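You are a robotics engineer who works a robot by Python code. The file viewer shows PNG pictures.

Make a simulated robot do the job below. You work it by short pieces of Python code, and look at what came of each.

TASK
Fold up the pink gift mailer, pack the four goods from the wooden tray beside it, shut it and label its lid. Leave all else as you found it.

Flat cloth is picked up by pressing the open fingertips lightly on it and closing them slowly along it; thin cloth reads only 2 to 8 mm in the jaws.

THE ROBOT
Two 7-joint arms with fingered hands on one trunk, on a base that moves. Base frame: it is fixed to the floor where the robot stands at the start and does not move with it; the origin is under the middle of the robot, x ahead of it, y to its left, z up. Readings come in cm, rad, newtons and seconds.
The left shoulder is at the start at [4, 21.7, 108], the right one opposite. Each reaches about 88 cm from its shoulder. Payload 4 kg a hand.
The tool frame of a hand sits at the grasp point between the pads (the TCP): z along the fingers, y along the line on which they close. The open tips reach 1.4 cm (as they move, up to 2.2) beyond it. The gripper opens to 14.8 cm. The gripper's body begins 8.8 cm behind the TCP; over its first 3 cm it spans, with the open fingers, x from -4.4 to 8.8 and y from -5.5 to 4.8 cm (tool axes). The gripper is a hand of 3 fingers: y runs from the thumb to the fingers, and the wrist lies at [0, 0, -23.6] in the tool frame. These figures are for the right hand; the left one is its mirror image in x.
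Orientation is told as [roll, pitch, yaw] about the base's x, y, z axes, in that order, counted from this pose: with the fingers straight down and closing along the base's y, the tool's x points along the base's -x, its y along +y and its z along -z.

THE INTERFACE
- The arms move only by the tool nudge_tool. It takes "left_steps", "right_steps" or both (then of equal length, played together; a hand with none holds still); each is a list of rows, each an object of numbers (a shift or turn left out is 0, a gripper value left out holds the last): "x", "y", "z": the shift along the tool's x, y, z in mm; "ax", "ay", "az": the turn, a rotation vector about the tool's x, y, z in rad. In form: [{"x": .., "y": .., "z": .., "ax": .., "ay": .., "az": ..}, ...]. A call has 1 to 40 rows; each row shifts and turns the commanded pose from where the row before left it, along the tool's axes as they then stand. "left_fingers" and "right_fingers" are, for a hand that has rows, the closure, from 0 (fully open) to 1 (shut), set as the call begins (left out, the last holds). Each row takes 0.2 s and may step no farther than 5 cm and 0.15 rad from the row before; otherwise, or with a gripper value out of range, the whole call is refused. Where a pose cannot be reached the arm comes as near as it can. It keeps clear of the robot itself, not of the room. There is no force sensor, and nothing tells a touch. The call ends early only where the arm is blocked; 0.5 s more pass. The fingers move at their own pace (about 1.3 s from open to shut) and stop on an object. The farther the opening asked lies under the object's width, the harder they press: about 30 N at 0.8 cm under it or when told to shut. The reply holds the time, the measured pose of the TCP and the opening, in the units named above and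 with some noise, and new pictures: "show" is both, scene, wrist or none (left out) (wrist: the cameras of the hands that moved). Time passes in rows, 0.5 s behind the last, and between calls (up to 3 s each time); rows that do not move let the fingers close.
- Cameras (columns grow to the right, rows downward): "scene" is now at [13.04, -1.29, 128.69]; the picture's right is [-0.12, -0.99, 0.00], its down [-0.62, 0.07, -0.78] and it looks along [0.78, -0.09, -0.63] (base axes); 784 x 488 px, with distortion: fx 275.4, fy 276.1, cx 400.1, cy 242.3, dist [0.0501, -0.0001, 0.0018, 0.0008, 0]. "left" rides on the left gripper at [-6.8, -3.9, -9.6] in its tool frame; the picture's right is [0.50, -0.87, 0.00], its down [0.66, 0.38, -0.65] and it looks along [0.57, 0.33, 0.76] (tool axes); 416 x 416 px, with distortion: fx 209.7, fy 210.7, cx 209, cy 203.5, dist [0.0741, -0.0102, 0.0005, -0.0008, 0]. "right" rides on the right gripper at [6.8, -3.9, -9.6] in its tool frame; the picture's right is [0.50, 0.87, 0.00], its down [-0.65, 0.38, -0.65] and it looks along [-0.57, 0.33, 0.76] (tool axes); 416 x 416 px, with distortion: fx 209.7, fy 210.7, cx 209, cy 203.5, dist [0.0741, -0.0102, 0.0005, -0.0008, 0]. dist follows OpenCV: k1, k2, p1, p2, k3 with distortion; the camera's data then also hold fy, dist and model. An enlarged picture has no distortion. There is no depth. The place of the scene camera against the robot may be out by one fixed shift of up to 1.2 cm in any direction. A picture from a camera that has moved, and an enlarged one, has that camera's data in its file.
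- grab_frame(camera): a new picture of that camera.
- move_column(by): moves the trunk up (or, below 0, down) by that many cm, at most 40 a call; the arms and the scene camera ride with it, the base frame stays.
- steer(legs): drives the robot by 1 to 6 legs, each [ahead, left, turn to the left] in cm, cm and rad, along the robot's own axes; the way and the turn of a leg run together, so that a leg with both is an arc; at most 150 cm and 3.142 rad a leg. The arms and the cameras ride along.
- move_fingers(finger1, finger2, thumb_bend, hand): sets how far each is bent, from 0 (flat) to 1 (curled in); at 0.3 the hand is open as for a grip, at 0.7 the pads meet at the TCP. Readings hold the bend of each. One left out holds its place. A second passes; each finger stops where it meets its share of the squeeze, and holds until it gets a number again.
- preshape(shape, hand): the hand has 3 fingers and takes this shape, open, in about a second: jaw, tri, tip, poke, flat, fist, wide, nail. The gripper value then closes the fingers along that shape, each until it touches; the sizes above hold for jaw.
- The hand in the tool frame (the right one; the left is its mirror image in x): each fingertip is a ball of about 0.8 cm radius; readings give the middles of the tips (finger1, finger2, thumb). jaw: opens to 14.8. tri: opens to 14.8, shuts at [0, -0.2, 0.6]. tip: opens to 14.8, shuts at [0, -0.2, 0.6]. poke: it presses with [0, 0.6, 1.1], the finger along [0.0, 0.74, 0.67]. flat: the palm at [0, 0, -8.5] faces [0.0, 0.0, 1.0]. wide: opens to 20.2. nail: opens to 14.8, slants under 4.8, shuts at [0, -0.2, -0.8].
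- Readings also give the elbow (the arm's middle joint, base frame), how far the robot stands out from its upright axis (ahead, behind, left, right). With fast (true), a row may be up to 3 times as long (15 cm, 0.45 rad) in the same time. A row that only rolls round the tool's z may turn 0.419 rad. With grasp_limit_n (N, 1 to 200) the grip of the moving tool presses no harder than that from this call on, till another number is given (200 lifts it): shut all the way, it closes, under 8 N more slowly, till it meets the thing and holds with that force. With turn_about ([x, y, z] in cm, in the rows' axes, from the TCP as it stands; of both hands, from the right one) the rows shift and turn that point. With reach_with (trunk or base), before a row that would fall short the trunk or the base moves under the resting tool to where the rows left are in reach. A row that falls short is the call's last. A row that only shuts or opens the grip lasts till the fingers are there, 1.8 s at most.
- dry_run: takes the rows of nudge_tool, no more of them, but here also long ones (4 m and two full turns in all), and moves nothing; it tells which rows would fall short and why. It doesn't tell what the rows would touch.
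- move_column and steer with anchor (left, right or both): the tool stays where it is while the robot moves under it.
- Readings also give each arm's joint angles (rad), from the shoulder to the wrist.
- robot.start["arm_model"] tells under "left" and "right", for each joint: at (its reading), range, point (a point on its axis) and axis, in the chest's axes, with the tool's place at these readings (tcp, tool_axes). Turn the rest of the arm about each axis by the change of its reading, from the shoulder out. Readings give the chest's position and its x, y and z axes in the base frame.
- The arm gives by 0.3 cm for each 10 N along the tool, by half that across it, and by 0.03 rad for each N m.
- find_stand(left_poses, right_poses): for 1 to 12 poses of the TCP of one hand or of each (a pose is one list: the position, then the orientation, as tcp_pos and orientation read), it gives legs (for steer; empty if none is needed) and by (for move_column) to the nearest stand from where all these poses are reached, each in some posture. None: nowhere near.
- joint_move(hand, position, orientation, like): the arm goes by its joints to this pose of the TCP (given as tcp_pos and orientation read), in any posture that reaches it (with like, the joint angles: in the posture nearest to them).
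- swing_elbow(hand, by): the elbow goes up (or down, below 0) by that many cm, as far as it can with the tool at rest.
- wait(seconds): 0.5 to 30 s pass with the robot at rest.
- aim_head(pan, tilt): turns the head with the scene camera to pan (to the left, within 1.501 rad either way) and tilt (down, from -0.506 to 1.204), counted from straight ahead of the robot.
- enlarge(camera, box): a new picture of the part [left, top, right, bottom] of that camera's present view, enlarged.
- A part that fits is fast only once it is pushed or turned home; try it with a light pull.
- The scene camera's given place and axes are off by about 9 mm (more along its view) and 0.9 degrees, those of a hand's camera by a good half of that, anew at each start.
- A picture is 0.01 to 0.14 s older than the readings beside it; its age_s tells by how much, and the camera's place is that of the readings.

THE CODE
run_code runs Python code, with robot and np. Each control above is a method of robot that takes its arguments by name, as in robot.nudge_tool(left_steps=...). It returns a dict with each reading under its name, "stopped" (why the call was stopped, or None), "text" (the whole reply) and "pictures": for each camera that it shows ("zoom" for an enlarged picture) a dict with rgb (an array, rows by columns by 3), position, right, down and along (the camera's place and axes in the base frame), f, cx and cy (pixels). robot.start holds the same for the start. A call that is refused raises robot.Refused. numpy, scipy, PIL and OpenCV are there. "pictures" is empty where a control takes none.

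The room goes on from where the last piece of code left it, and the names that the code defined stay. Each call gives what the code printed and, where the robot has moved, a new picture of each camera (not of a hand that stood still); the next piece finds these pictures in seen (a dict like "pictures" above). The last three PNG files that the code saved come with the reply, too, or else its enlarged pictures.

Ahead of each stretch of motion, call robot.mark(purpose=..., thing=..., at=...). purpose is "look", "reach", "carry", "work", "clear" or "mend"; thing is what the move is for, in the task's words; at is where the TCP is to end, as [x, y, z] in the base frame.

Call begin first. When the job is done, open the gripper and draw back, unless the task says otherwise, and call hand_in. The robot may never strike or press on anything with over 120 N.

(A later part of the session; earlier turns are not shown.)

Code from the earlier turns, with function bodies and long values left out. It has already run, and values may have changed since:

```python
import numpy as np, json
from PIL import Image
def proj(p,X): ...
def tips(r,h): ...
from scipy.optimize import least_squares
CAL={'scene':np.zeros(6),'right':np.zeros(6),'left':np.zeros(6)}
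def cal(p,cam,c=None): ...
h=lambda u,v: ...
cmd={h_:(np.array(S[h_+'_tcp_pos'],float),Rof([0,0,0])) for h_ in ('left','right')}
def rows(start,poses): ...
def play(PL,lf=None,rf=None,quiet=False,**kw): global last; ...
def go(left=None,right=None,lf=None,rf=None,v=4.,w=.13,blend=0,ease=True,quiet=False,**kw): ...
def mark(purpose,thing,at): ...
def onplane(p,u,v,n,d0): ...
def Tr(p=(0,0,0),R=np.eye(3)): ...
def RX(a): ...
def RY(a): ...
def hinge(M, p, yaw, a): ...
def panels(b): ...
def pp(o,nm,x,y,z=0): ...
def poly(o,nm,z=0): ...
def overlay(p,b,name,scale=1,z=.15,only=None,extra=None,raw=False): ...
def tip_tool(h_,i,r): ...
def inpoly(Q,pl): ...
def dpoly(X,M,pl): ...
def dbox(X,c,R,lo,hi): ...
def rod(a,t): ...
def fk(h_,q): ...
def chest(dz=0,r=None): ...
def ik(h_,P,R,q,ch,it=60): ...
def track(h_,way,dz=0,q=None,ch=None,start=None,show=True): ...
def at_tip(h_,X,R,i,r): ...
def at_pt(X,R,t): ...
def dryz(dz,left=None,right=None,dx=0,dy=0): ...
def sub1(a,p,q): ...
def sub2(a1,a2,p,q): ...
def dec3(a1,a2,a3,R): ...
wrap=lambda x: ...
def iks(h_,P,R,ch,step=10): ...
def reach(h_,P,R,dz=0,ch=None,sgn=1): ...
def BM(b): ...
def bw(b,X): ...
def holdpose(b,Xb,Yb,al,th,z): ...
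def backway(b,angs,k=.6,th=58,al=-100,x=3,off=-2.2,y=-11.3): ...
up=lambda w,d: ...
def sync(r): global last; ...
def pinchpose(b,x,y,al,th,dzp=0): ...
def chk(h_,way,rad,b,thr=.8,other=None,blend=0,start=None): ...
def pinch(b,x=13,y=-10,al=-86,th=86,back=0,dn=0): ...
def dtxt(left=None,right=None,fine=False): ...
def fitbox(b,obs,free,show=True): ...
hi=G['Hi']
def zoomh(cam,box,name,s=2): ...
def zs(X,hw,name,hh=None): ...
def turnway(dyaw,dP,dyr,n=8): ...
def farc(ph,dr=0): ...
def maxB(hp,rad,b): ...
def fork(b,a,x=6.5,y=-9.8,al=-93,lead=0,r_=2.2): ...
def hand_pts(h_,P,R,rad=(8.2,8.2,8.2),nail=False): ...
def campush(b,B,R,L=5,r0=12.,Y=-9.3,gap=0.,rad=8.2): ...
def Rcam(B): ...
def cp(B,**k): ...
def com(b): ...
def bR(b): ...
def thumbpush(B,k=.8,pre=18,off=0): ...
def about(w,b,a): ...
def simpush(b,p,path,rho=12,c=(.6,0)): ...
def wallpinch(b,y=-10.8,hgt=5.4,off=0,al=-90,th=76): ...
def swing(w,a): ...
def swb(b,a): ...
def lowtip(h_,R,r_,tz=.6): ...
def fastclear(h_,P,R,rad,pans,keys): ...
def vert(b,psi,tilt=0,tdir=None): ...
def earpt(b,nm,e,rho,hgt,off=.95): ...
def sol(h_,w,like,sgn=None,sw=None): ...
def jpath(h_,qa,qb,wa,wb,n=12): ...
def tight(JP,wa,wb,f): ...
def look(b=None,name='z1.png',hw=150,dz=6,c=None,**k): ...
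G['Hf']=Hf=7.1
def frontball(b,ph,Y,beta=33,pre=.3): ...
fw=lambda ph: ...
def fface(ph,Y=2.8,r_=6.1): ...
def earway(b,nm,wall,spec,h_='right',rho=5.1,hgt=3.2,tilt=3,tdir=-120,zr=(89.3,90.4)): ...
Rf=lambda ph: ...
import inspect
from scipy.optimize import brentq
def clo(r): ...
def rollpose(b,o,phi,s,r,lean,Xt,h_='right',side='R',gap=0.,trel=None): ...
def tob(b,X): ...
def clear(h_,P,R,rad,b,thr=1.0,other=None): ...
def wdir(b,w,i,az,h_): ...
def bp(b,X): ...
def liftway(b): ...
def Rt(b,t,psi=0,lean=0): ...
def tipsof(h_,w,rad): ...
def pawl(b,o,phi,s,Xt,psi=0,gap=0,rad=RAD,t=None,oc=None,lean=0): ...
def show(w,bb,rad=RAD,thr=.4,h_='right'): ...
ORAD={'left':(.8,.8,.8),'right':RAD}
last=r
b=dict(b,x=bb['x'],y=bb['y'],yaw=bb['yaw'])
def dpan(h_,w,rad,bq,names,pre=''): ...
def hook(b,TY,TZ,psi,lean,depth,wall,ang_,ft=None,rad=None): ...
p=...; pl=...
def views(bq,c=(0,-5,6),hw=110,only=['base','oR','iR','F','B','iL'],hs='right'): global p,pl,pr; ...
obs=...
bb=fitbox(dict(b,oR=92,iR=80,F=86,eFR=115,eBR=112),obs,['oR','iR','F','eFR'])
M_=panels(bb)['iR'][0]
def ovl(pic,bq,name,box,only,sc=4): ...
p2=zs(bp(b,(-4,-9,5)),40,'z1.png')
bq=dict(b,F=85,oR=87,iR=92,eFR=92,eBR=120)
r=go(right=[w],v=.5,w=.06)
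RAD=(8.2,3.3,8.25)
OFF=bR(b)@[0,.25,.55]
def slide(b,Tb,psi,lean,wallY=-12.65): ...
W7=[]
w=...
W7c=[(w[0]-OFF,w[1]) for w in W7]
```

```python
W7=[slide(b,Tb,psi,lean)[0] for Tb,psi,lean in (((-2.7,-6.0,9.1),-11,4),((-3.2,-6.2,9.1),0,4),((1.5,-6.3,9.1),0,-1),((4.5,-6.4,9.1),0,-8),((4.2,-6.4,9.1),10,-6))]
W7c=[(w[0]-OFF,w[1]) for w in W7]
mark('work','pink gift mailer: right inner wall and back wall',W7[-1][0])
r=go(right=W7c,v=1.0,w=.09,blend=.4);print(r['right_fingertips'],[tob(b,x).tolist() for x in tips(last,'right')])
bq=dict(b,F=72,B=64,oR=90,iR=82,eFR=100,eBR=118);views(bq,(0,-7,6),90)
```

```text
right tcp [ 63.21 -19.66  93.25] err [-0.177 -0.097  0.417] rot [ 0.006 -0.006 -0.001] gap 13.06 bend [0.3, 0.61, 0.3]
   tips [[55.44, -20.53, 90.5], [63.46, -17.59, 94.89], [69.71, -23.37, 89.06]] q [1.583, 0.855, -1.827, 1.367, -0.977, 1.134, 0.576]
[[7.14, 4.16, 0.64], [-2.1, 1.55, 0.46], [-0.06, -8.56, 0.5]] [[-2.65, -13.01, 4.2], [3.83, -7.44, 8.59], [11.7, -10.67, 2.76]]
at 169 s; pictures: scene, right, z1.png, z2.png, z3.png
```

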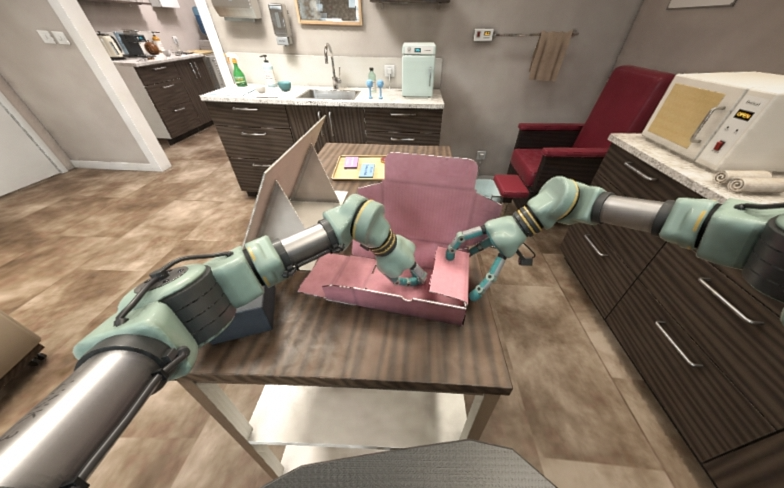

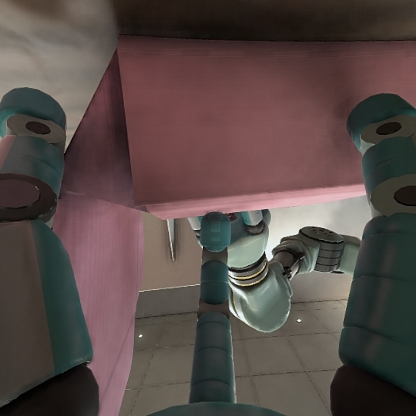

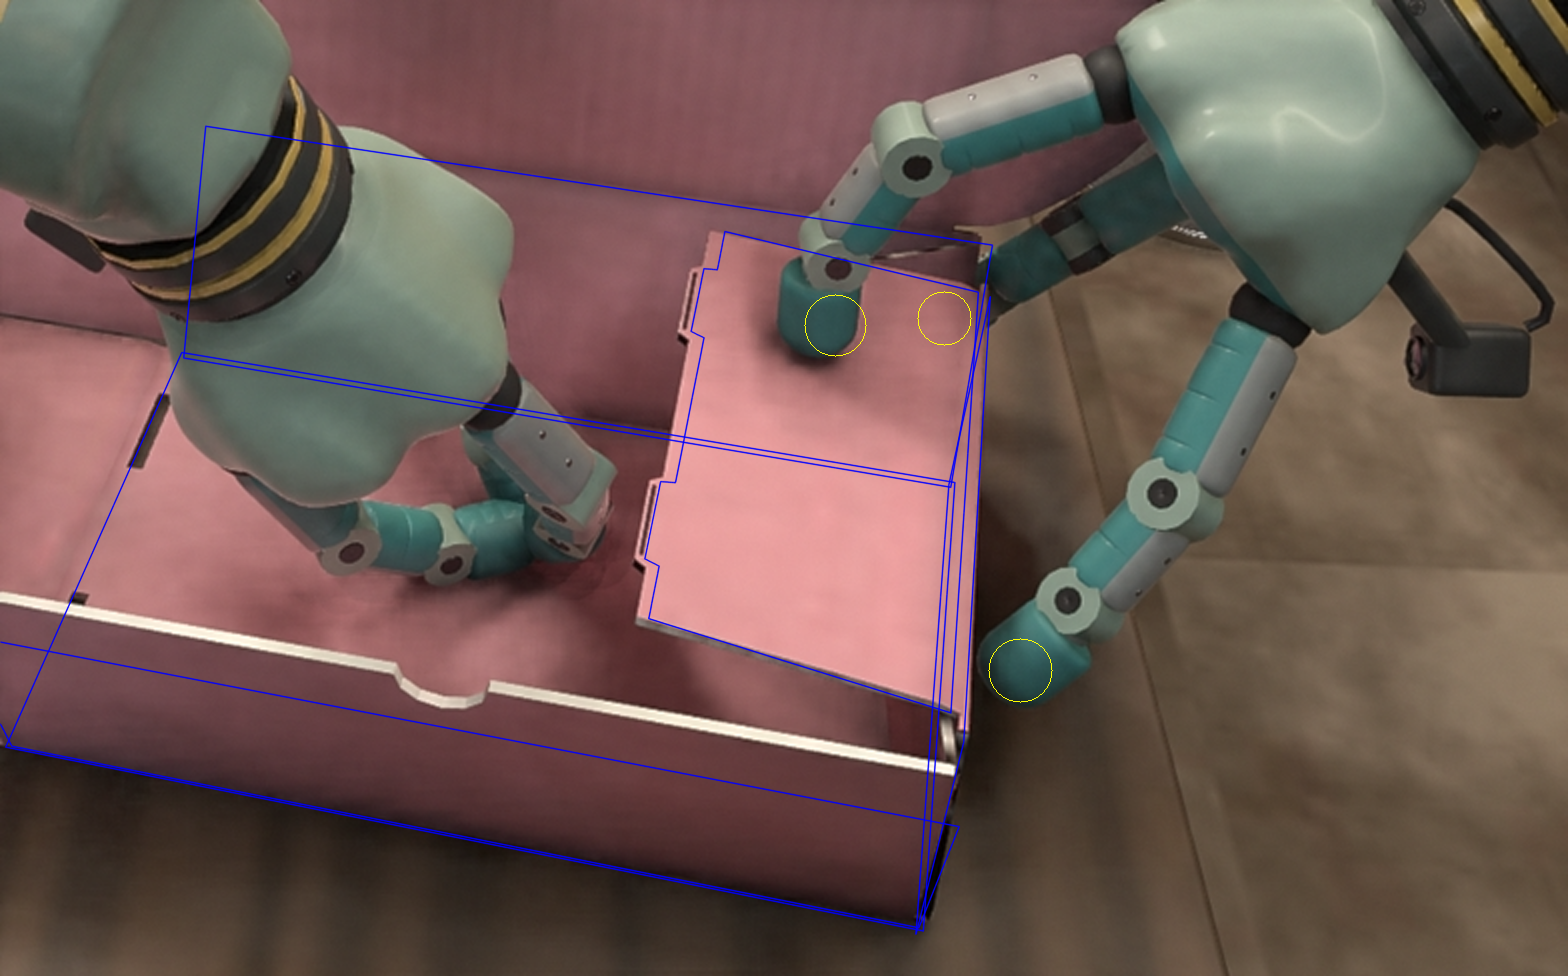

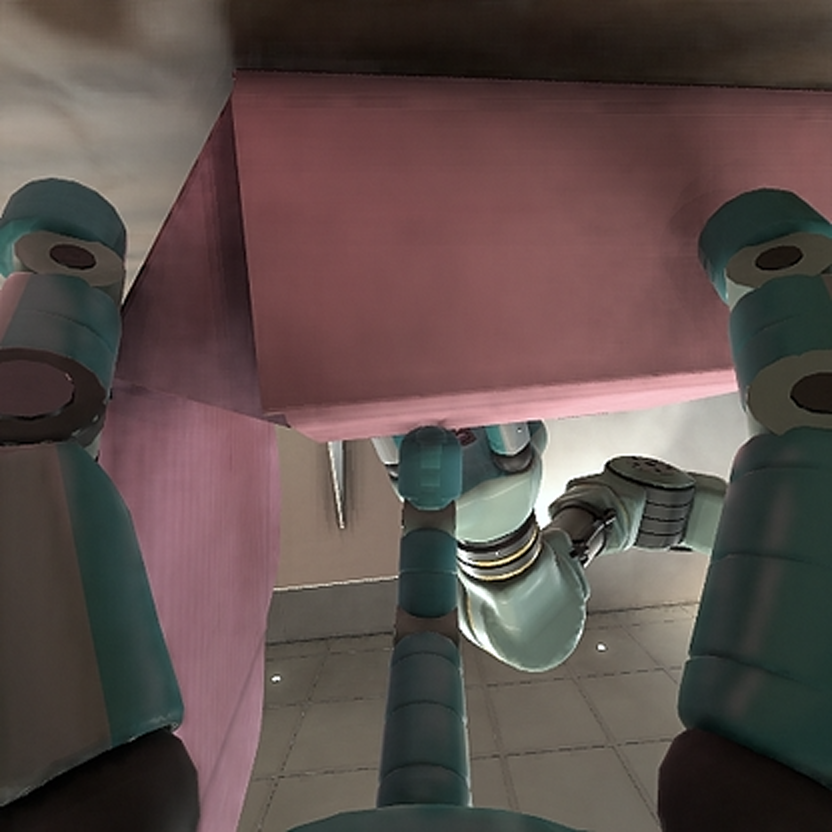

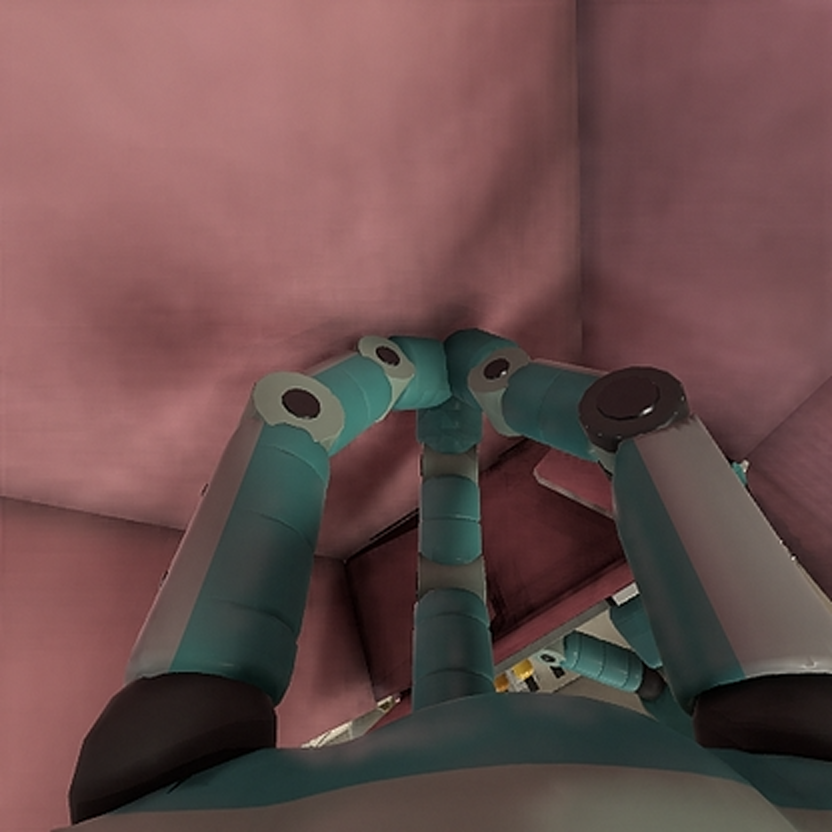

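```python
RAD=(8.25,2.6,8.3);ORAD['right']=RAD
OFF=bR(b)@[0,-.1,.4]
W8=[]
for B_,lean,TY in ((74,-4,-7.2),(88,-1,-7.0)):
    w,t=hook(b,TY,8.6,10.5,lean,-10.2,'B',B_);W8.append(w);print(round(t),reach('right',*w)[:42]);show(w,dict(b,F=82,B=B_,oR=90,iR=86,eFR=95,eBR=100),RAD)
W8c=[(w[0]-OFF,w[1]) for w in W8]
r=go(right=W8c,v=.7,w=.08,blend=.4);print(r['right_fingertips'],[tob(b,x).tolist() for x in tips(last,'right')])
bq=dict(b,F=82,B=85,oR=90,iR=86,eFR=95,eBR=95);views(bq,(0,-7,6),90)
```

```text
50 d=53 sw [20, 130] best 60 mg 1.07 q [0.97,
[[-4.3, -12.8, 3.9], [2.3, -7.2, 8.6], [9.8, -10.2, 2.9]] {'B': ('f2m', -0.01), 'eBR': ('f2m', -0.01), 'oR': ('f0t', 0.29), 'iR': ('f1t', -0.32), 'dR': ('palm', 0.13)}
47 d=50 sw [20, 140] best 60 mg 0.95 q [0.95,
[[-5.4, -12.8, 3.8], [0.9, -7.0, 8.6], [8.7, -10.2, 3.5]] {'B': ('f2m', -0.02), 'eBR': ('f2m', -0.02), 'oR': ('f2m', 0.1), 'iR': ('f1t', -0.33), 'dR': ('palm', -1.8)}
right tcp [ 60.74 -18.51  93.22] err [ 0.218 -0.28   0.227] rot [ 0.002 -0.006 -0.012] gap 12.94 bend [0.3, 0.6, 0.33]
   tips [[53.23, -19.44, 89.85], [61.32, -16.45, 94.91], [67.41, -22.37, 89.77]] q [1.604, 0.935, -1.843, 1.588, -1.042, 0.946, 0.716]
[[7.14, 4.16, 0.64], [-2.41, 1.2, 0.43], [-0.01, -8.44, 0.38]] [[-5.11, -12.75, 3.55], [1.43, -7.12, 8.61], [9.21, -10.54, 3.47]]
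at 171 s; pictures: scene, right, z1.png, z2.png, z3.png
```

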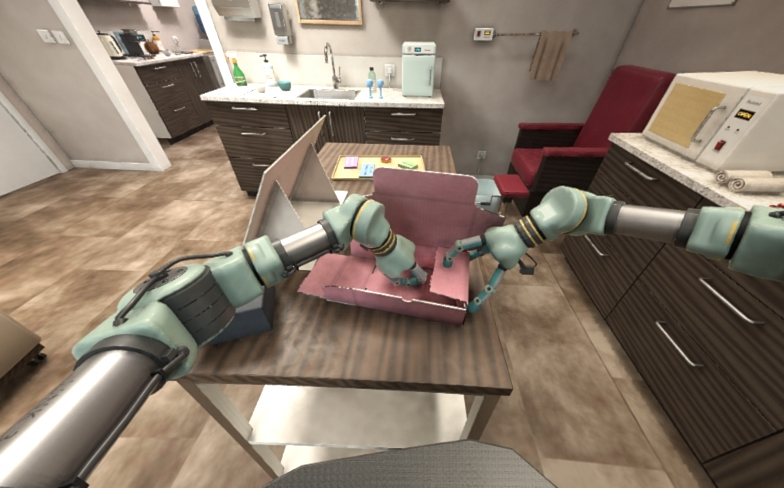

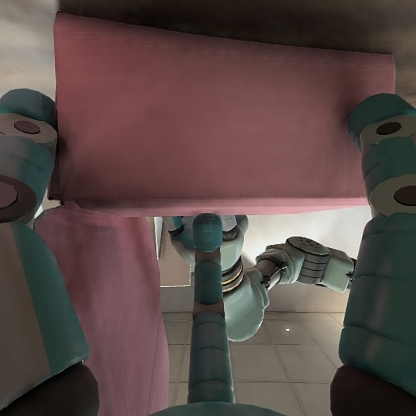

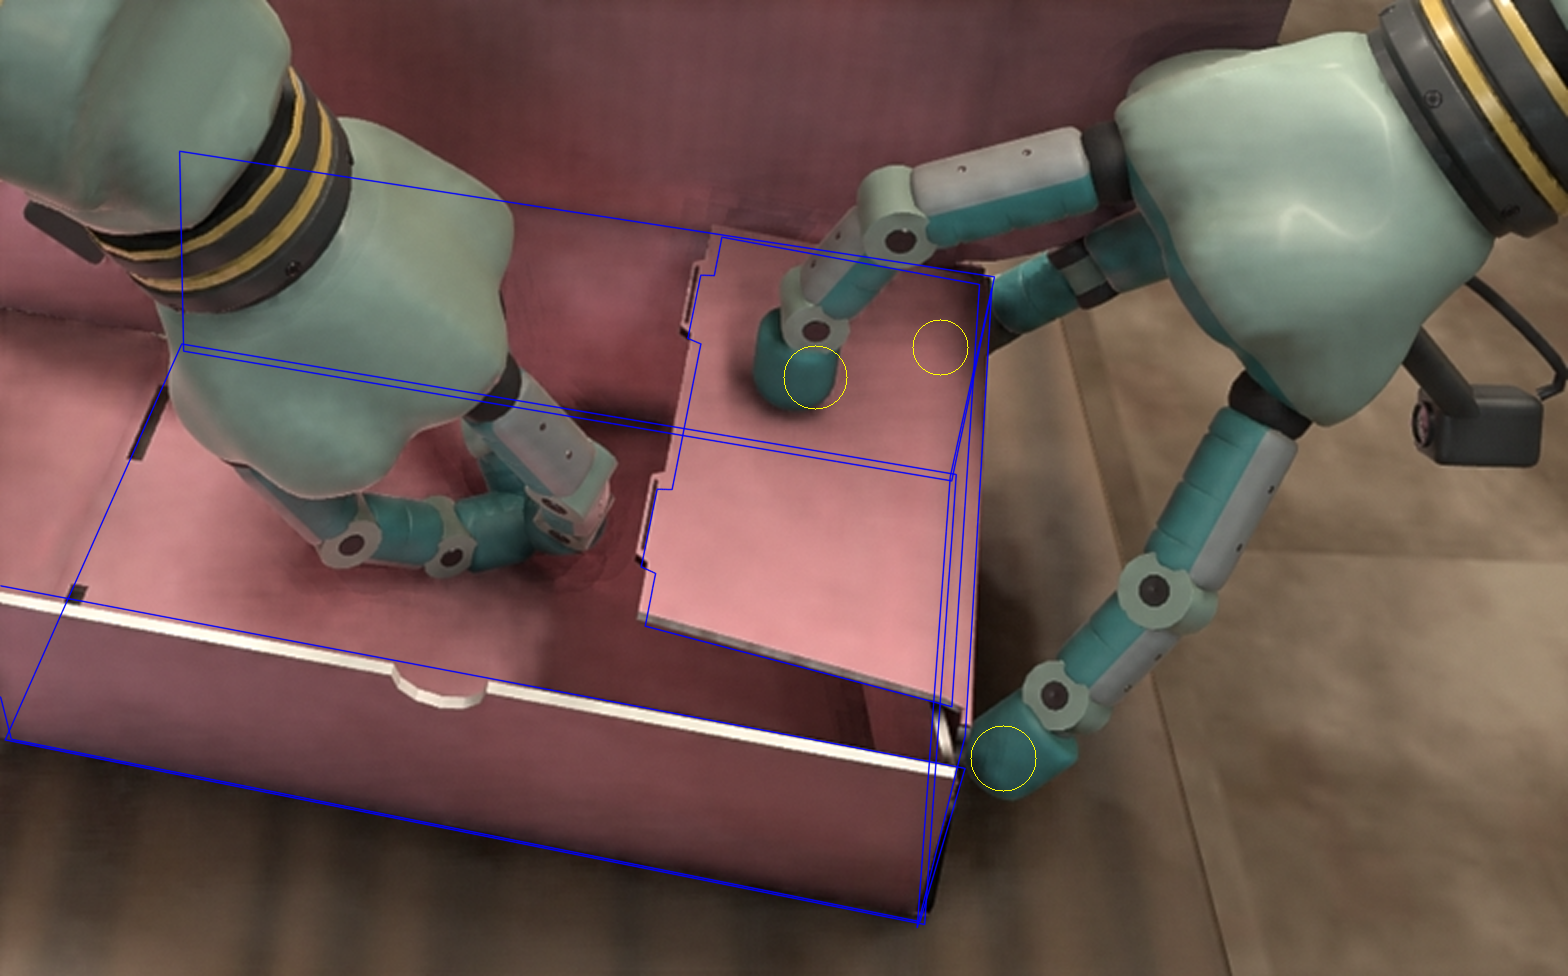

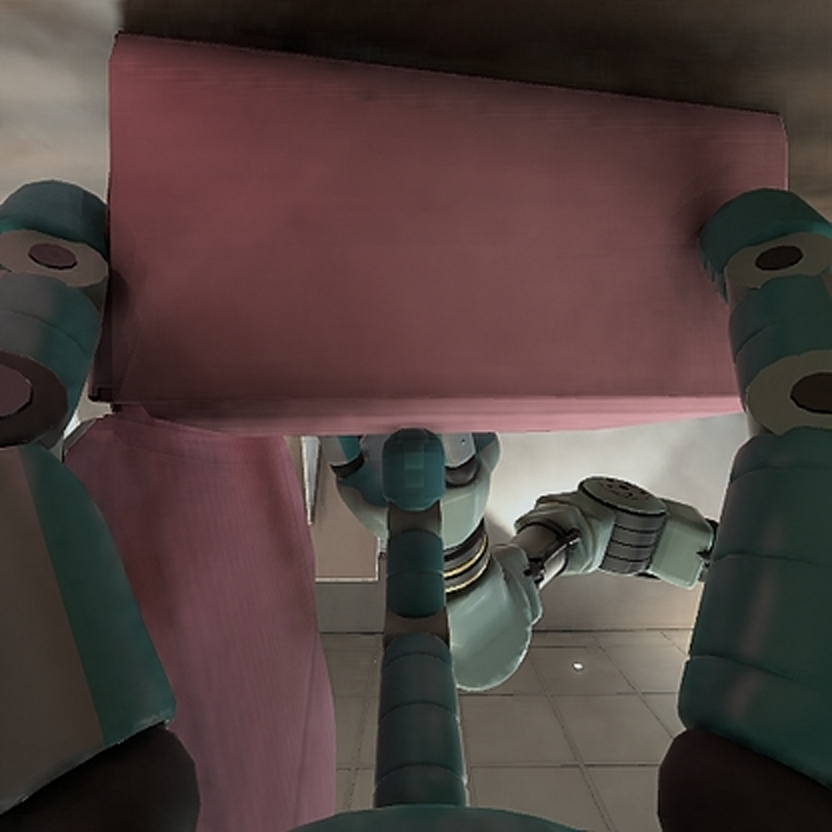

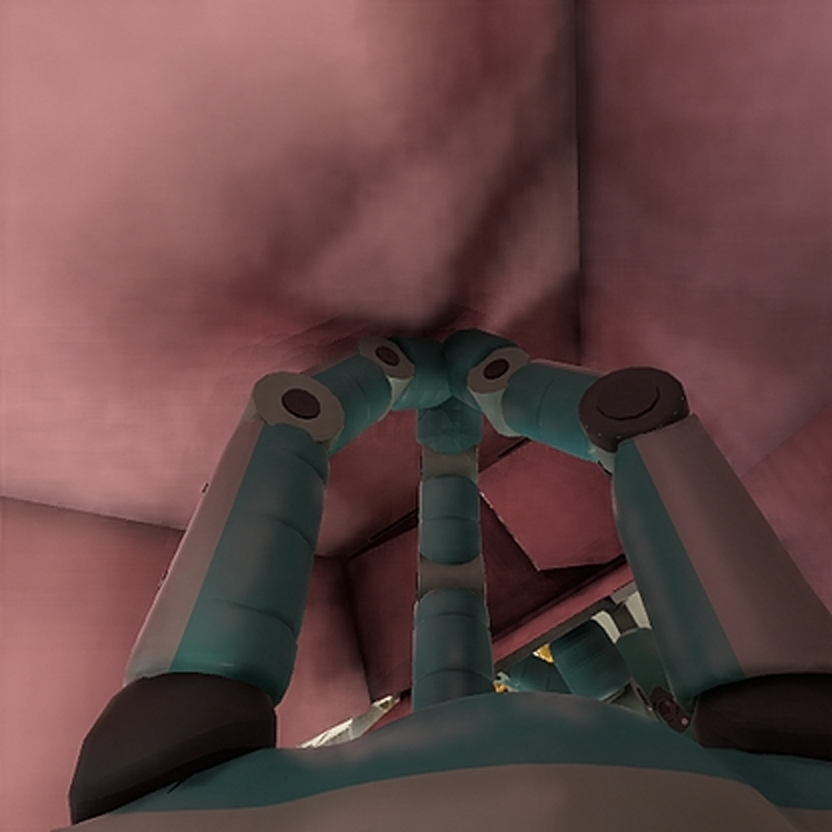

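```python
b=dict(b,F=81,B=84,eFR=92,eBR=92);BOX=dict(b)
OFF=bR(b)@[0,-.05,.35]
W9=[hook(b,-6.5,7.4,10.5,-1,-10.3,'B',86)[0],hook(b,-6.35,6.6,10.5,-1,-10.3,'B',84)[0],slide(b,(1.9,-6.4,6.1),0,0,-12.85)[0],slide(b,(-1.,-6.7,5.1),0,1,-12.7)[0]]
for w,phi in zip(W9,(105,113,119,129)): print(reach('right',*w)[:42]);show(w,dict(b,oR=90,iR=phi),RAD)
W9c=[(w[0]-OFF,w[1]) for w in W9]
t_=dtxt(right=W9c,fine=True);print(t_)
if t_.startswith('every'):
    mark('work','pink gift mailer: right inner wall',W9[-1][0])
    r=go(right=W9c,v=.8,w=.08,blend=.4);print(r['right_fingertips'],[tob(b,x).tolist() for x in tips(last,'right')])
    bq=dict(b,oR=90,iR=129);views(bq,(0,-7,6),90)
```

```text
d=50 sw [30, 140] best 70 mg 0.95 q [1.12,
[[-5.0, -12.9, 3.2], [1.2, -6.5, 7.4], [9.1, -10.3, 3.0]] {'B': ('f2m', -0.16), 'eBR': ('f2m', -0.16), 'oR': ('f2m', 0.28), 'iR': ('f1t', 0.0), 'dR': ('palm', -1.33)}
d=50 sw [30, 140] best 70 mg 0.96 q [1.13,
[[-4.8, -12.9, 2.6], [1.3, -6.4, 6.6], [9.3, -10.3, 2.3]] {'B': ('f2m', -0.02), 'eBR': ('f2m', -0.02), 'oR': ('f2m', 0.35), 'iR': ('f1t', -0.05), 'dR': ('wrist', -1.7)}
d=49 sw [50, 130] best 90 mg 0.88 q [1.54,
[[-5.2, -12.8, 4.2], [1.9, -6.4, 6.1], [9.1, -12.9, 4.2]] {'oR': ('f0t', 0.35), 'iR': ('f1t', -0.02), 'lid': ('palm', -0.28), 'tuck': ('wrist', -0.07), 'dR': ('f2p', -0.97)}
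d=45 sw [40, 130] best 80 mg 0.70 q [1.28,
[[-8.1, -12.7, 1.9], [-1.0, -6.7, 5.1], [6.2, -12.7, 2.2]] {'F': ('f0t', 0.31), 'eFR': ('f0t', 0.31), 'eBR': ('f2t', 0.38), 'oR': ('f2t', 0.22), 'iR': ('f1t', -0.17)}
every row is in reach
right tcp [ 58.81 -17.62  92.02] err [ 0.497 -0.032  1.607] rot [ 0.028 -0.038 -0.005] gap 12.9 bend [0.31, 0.55, 0.3]
   tips [[51.16, -18.38, 89.14], [61.17, -14.91, 93.35], [64.51, -23.45, 89.82]] q [1.922, 0.819, -2.189, 1.843, -1.468, 0.789, 1.492]
[[7.18, 3.93, 0.59], [-3.74, 0.66, 0.53], [0.0, -8.43, 0.54]] [[-7.41, -12.48, 2.84], [0.75, -5.73, 7.05], [6.87, -12.56, 3.52]]
at 174 s; pictures: scene, right, z1.png, z2.png, z3.png
```

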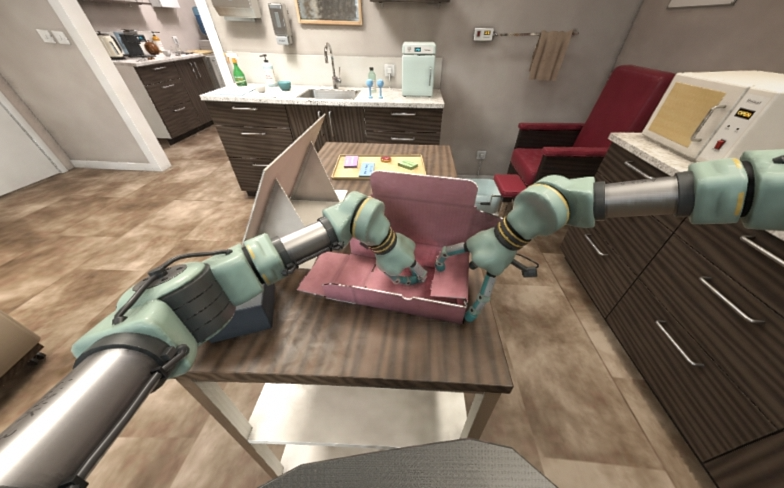

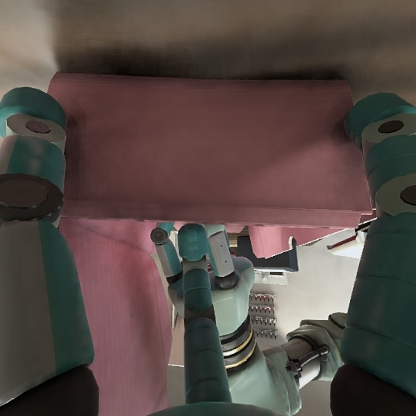

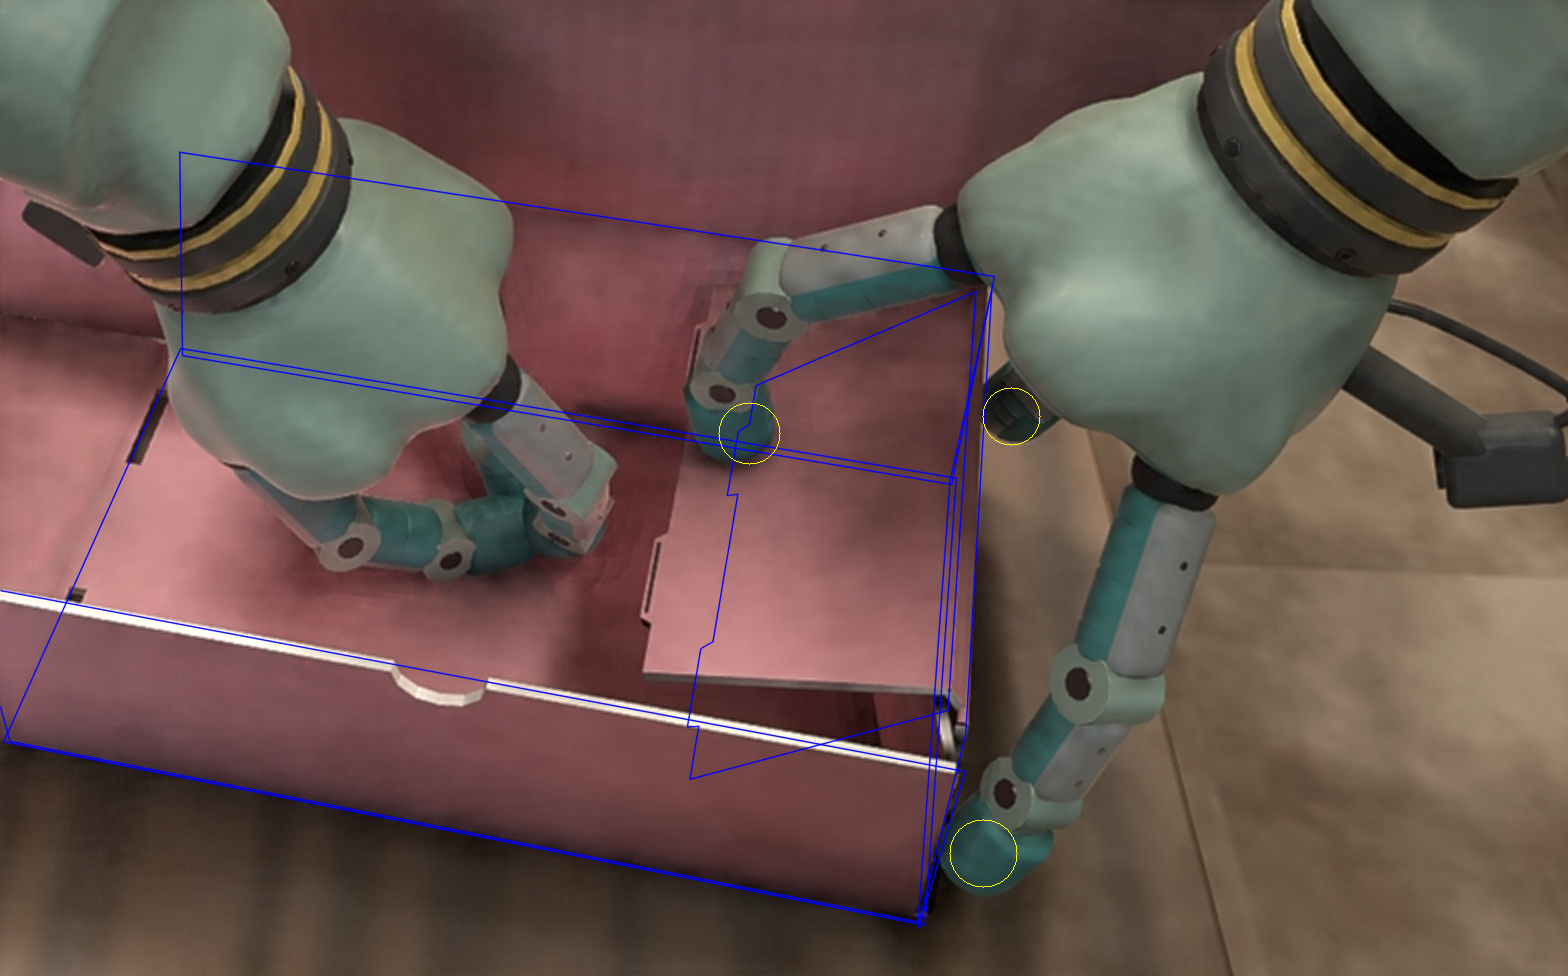

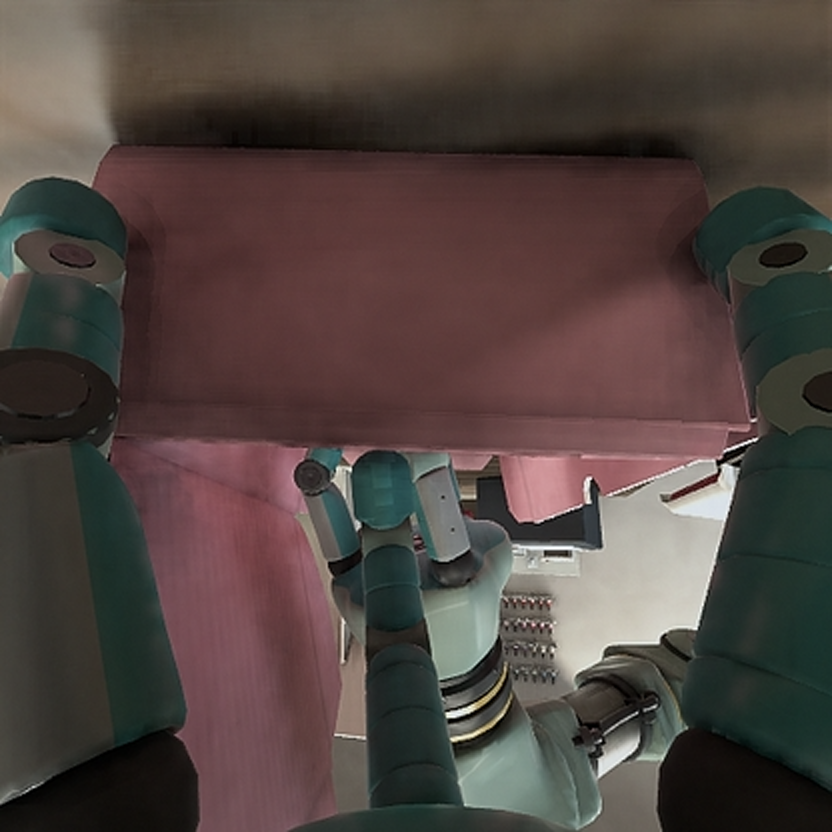

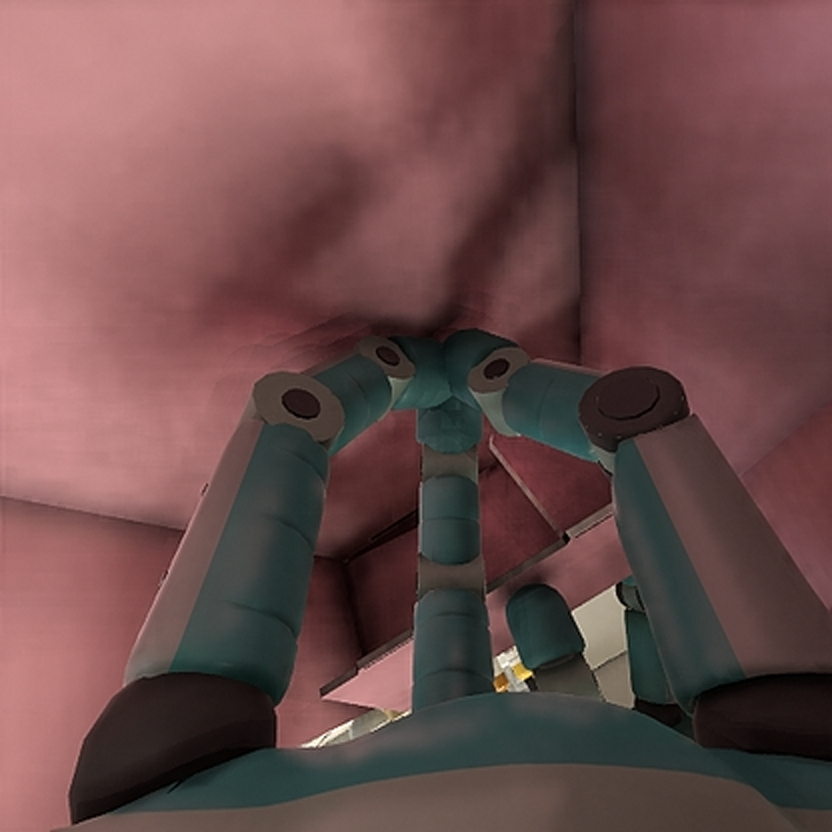

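```python
pw=zs(bp(b,(2,0,12)),130,'z2.png');overlay(pw,dict(b,oR=90,iR=106,B=87),'z2.png',2,only=['lid','tuck','dL','dR','eBL','F','iR'])
p2=zs(bp(b,(-6,-10,6)),25,'z1.png');overlay(p2,dict(b,oR=90,iR=106,eFR=97),'z1.png',2,only=['eFR'],z=0)
e=robot.enlarge(camera='left',box=[140,190,340,390])['pictures']['zoom']
Image.fromarray(np.clip(e['rgb']*1.8,0,255).astype(np.uint8)).resize((1000,1000),Image.BICUBIC).save('z3.png')
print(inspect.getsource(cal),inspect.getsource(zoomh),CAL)
```

```text
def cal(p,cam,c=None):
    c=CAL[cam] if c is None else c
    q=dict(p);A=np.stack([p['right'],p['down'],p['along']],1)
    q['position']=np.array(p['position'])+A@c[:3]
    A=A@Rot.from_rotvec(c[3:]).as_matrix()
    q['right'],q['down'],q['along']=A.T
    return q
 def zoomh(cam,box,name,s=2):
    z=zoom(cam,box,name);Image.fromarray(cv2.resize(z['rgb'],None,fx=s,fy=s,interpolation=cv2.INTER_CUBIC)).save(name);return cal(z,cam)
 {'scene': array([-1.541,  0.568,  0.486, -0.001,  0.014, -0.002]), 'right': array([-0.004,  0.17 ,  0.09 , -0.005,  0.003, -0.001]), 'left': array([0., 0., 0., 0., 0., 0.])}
at 174 s; pictures: z2.png, z1.png, z3.png
```

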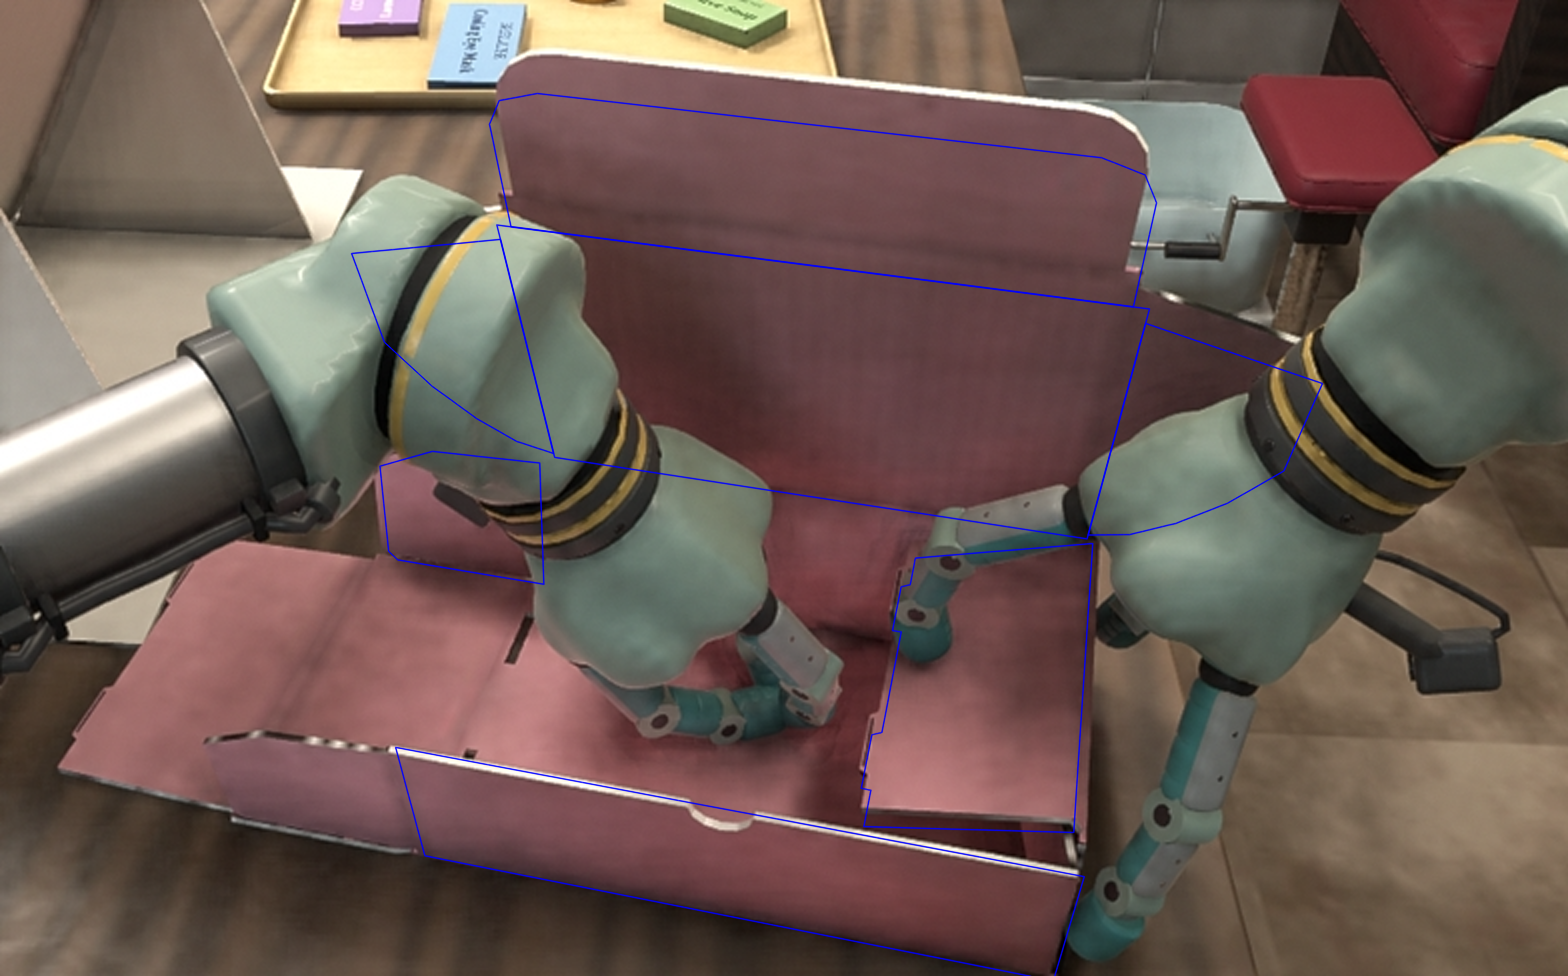

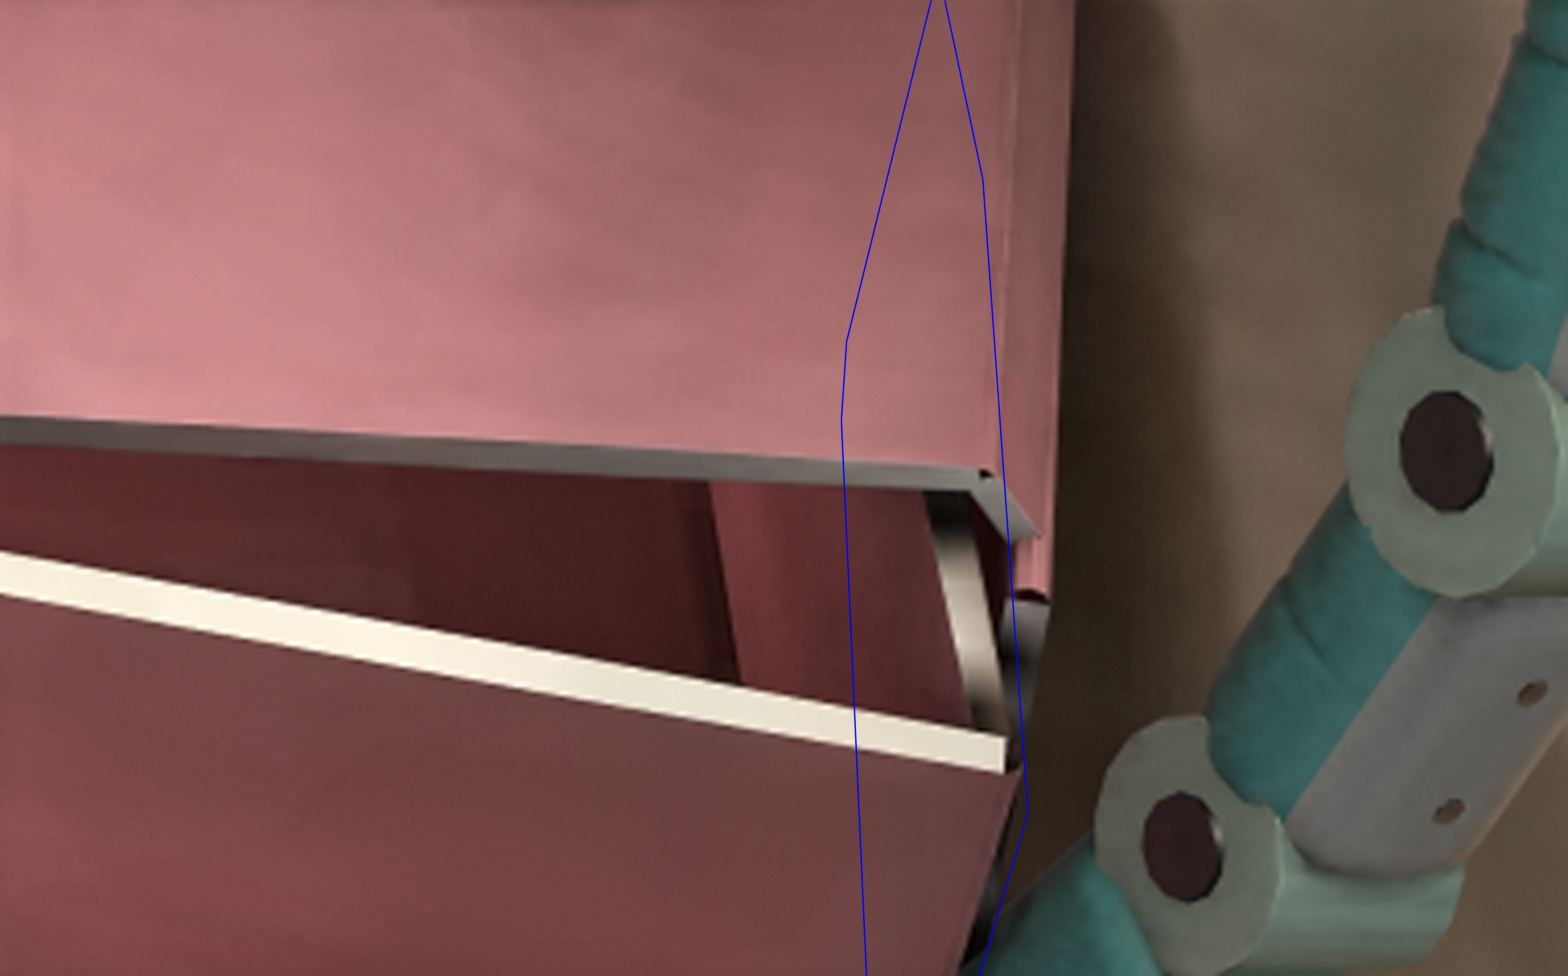

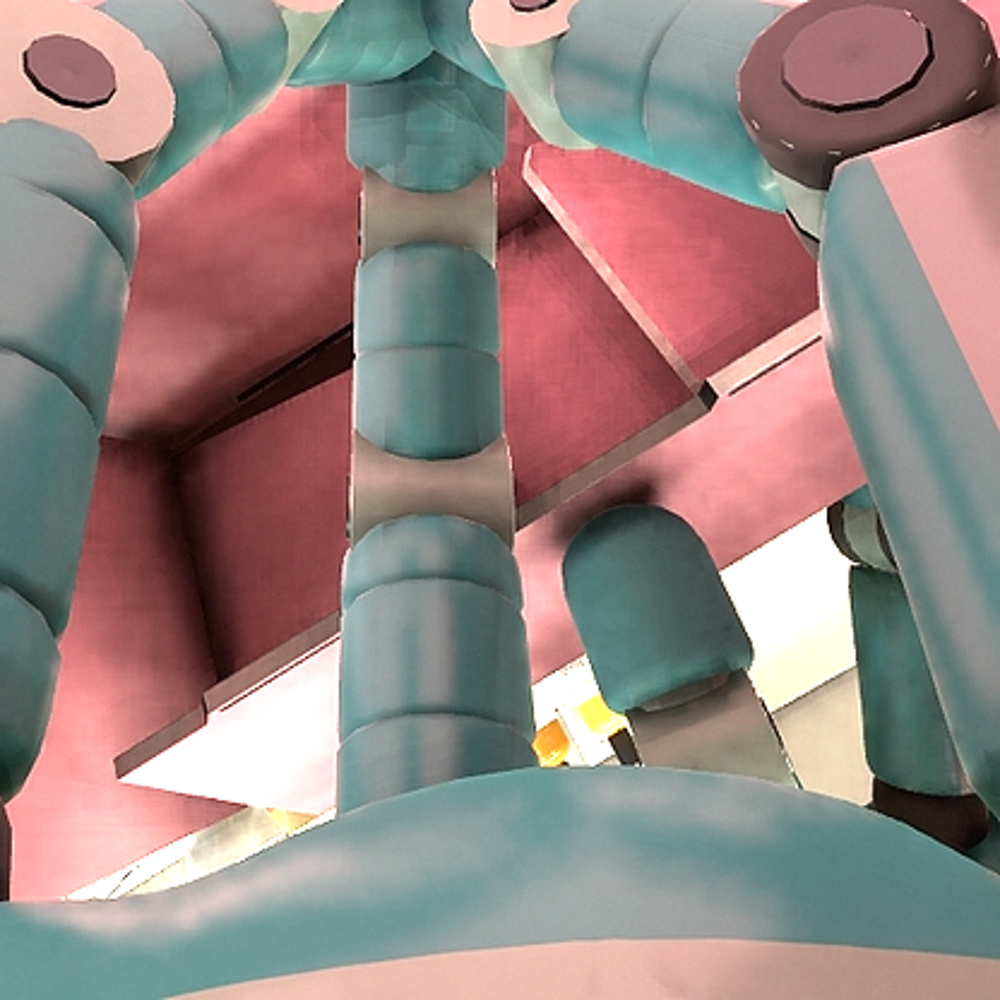

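```python
obs=[(p,'iR',hi,-7.03,h(643,675),0),(p,'iR',hi,7.03,h(713,287),.15),(p,'F',Hf,11.45,h(953,767),0),(p2,'oR',7.15,-7.7,h(1027,600),0),(p2,'F',Hf,11.45,h(1005,755),0)]
bb=fitbox(dict(b,oR=90,iR=104),obs,['oR','iR','F','y'])
print('with y fixed');bb=fitbox(dict(b,oR=90,iR=104),obs,['oR','iR','F'])
sc=e['rgb'].shape[0]/1000;print(e['rgb'].shape)
O=panels(bb)
pts=[(pp(O,'base',-7.53,-11.3,.15),(172,452)),(pp(O,'base',-5.35,-11.1,.15),(238,397)),(pp(O,'iR',hi,-7.03,0),(116,765)),(pp(O,'iR',hi+.35,-5.3,0),(205,705)),(pp(O,'iR',hi+.35,2.75,0),(708,393))]
def f(x):
    q=cal(e,'left',x);return np.r_[np.concatenate([proj(q,X)[0]-np.array(uv)*sc for X,uv in pts]),x[:3]*4,x[3:]*100]
s=least_squares(f,np.zeros(6));print(np.round(s.x,3),np.round(s.fun[:10],1))
q=cal(e,'left',s.x)
bq=fitbox(dict(bb,B=86,eBR=115),[(q,'eBR',7.15,.7,np.array([526,178])*sc,0)],['eBR','B'])
for B_ in (82,85,88): fitbox(dict(bb,B=B_,eBR=115),[(q,'eBR',7.15,.7,np.array([526,178])*sc,0)],['eBR'])
q['rgb']=np.clip(e['rgb']*1.8,0,255).astype(np.uint8);overlay(q,dict(bq,eFR=104),'z3.png',1/sc,z=0,only=['base','eBR','eFR','iR'])
```

```text
{'oR': 90.63, 'iR': 99.8, 'F': 82.77, 'y': -9.11} res [-6.4 -0.7 -2.3  1.6  2.3  1.1 -0.7 16.3  3.8  0.1]
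with y fixed
{'oR': 91.8, 'iR': 99.01, 'F': 82.51} res [-6.1 -0.8 -2.1  1.7  5.9  1.4 -0.  12.9 16.6  1. ]
(416, 416, 3)
[-0.895  0.723 -1.04   0.017 -0.002 -0.004] [-0.9 -2.5  2.9 -1.2 -0.2  2.6 -0.2  0.2 -1.3 -0.2]
{'eBR': 132.45, 'B': 84.54} res [-0.  0.]
{'eBR': 132.87} res [4.4 2.6]
{'eBR': 132.37} res [-0.8 -0.5]
{'eBR': 131.84} res [-5.7 -3.7]
at 174 s; pictures: z3.png
```

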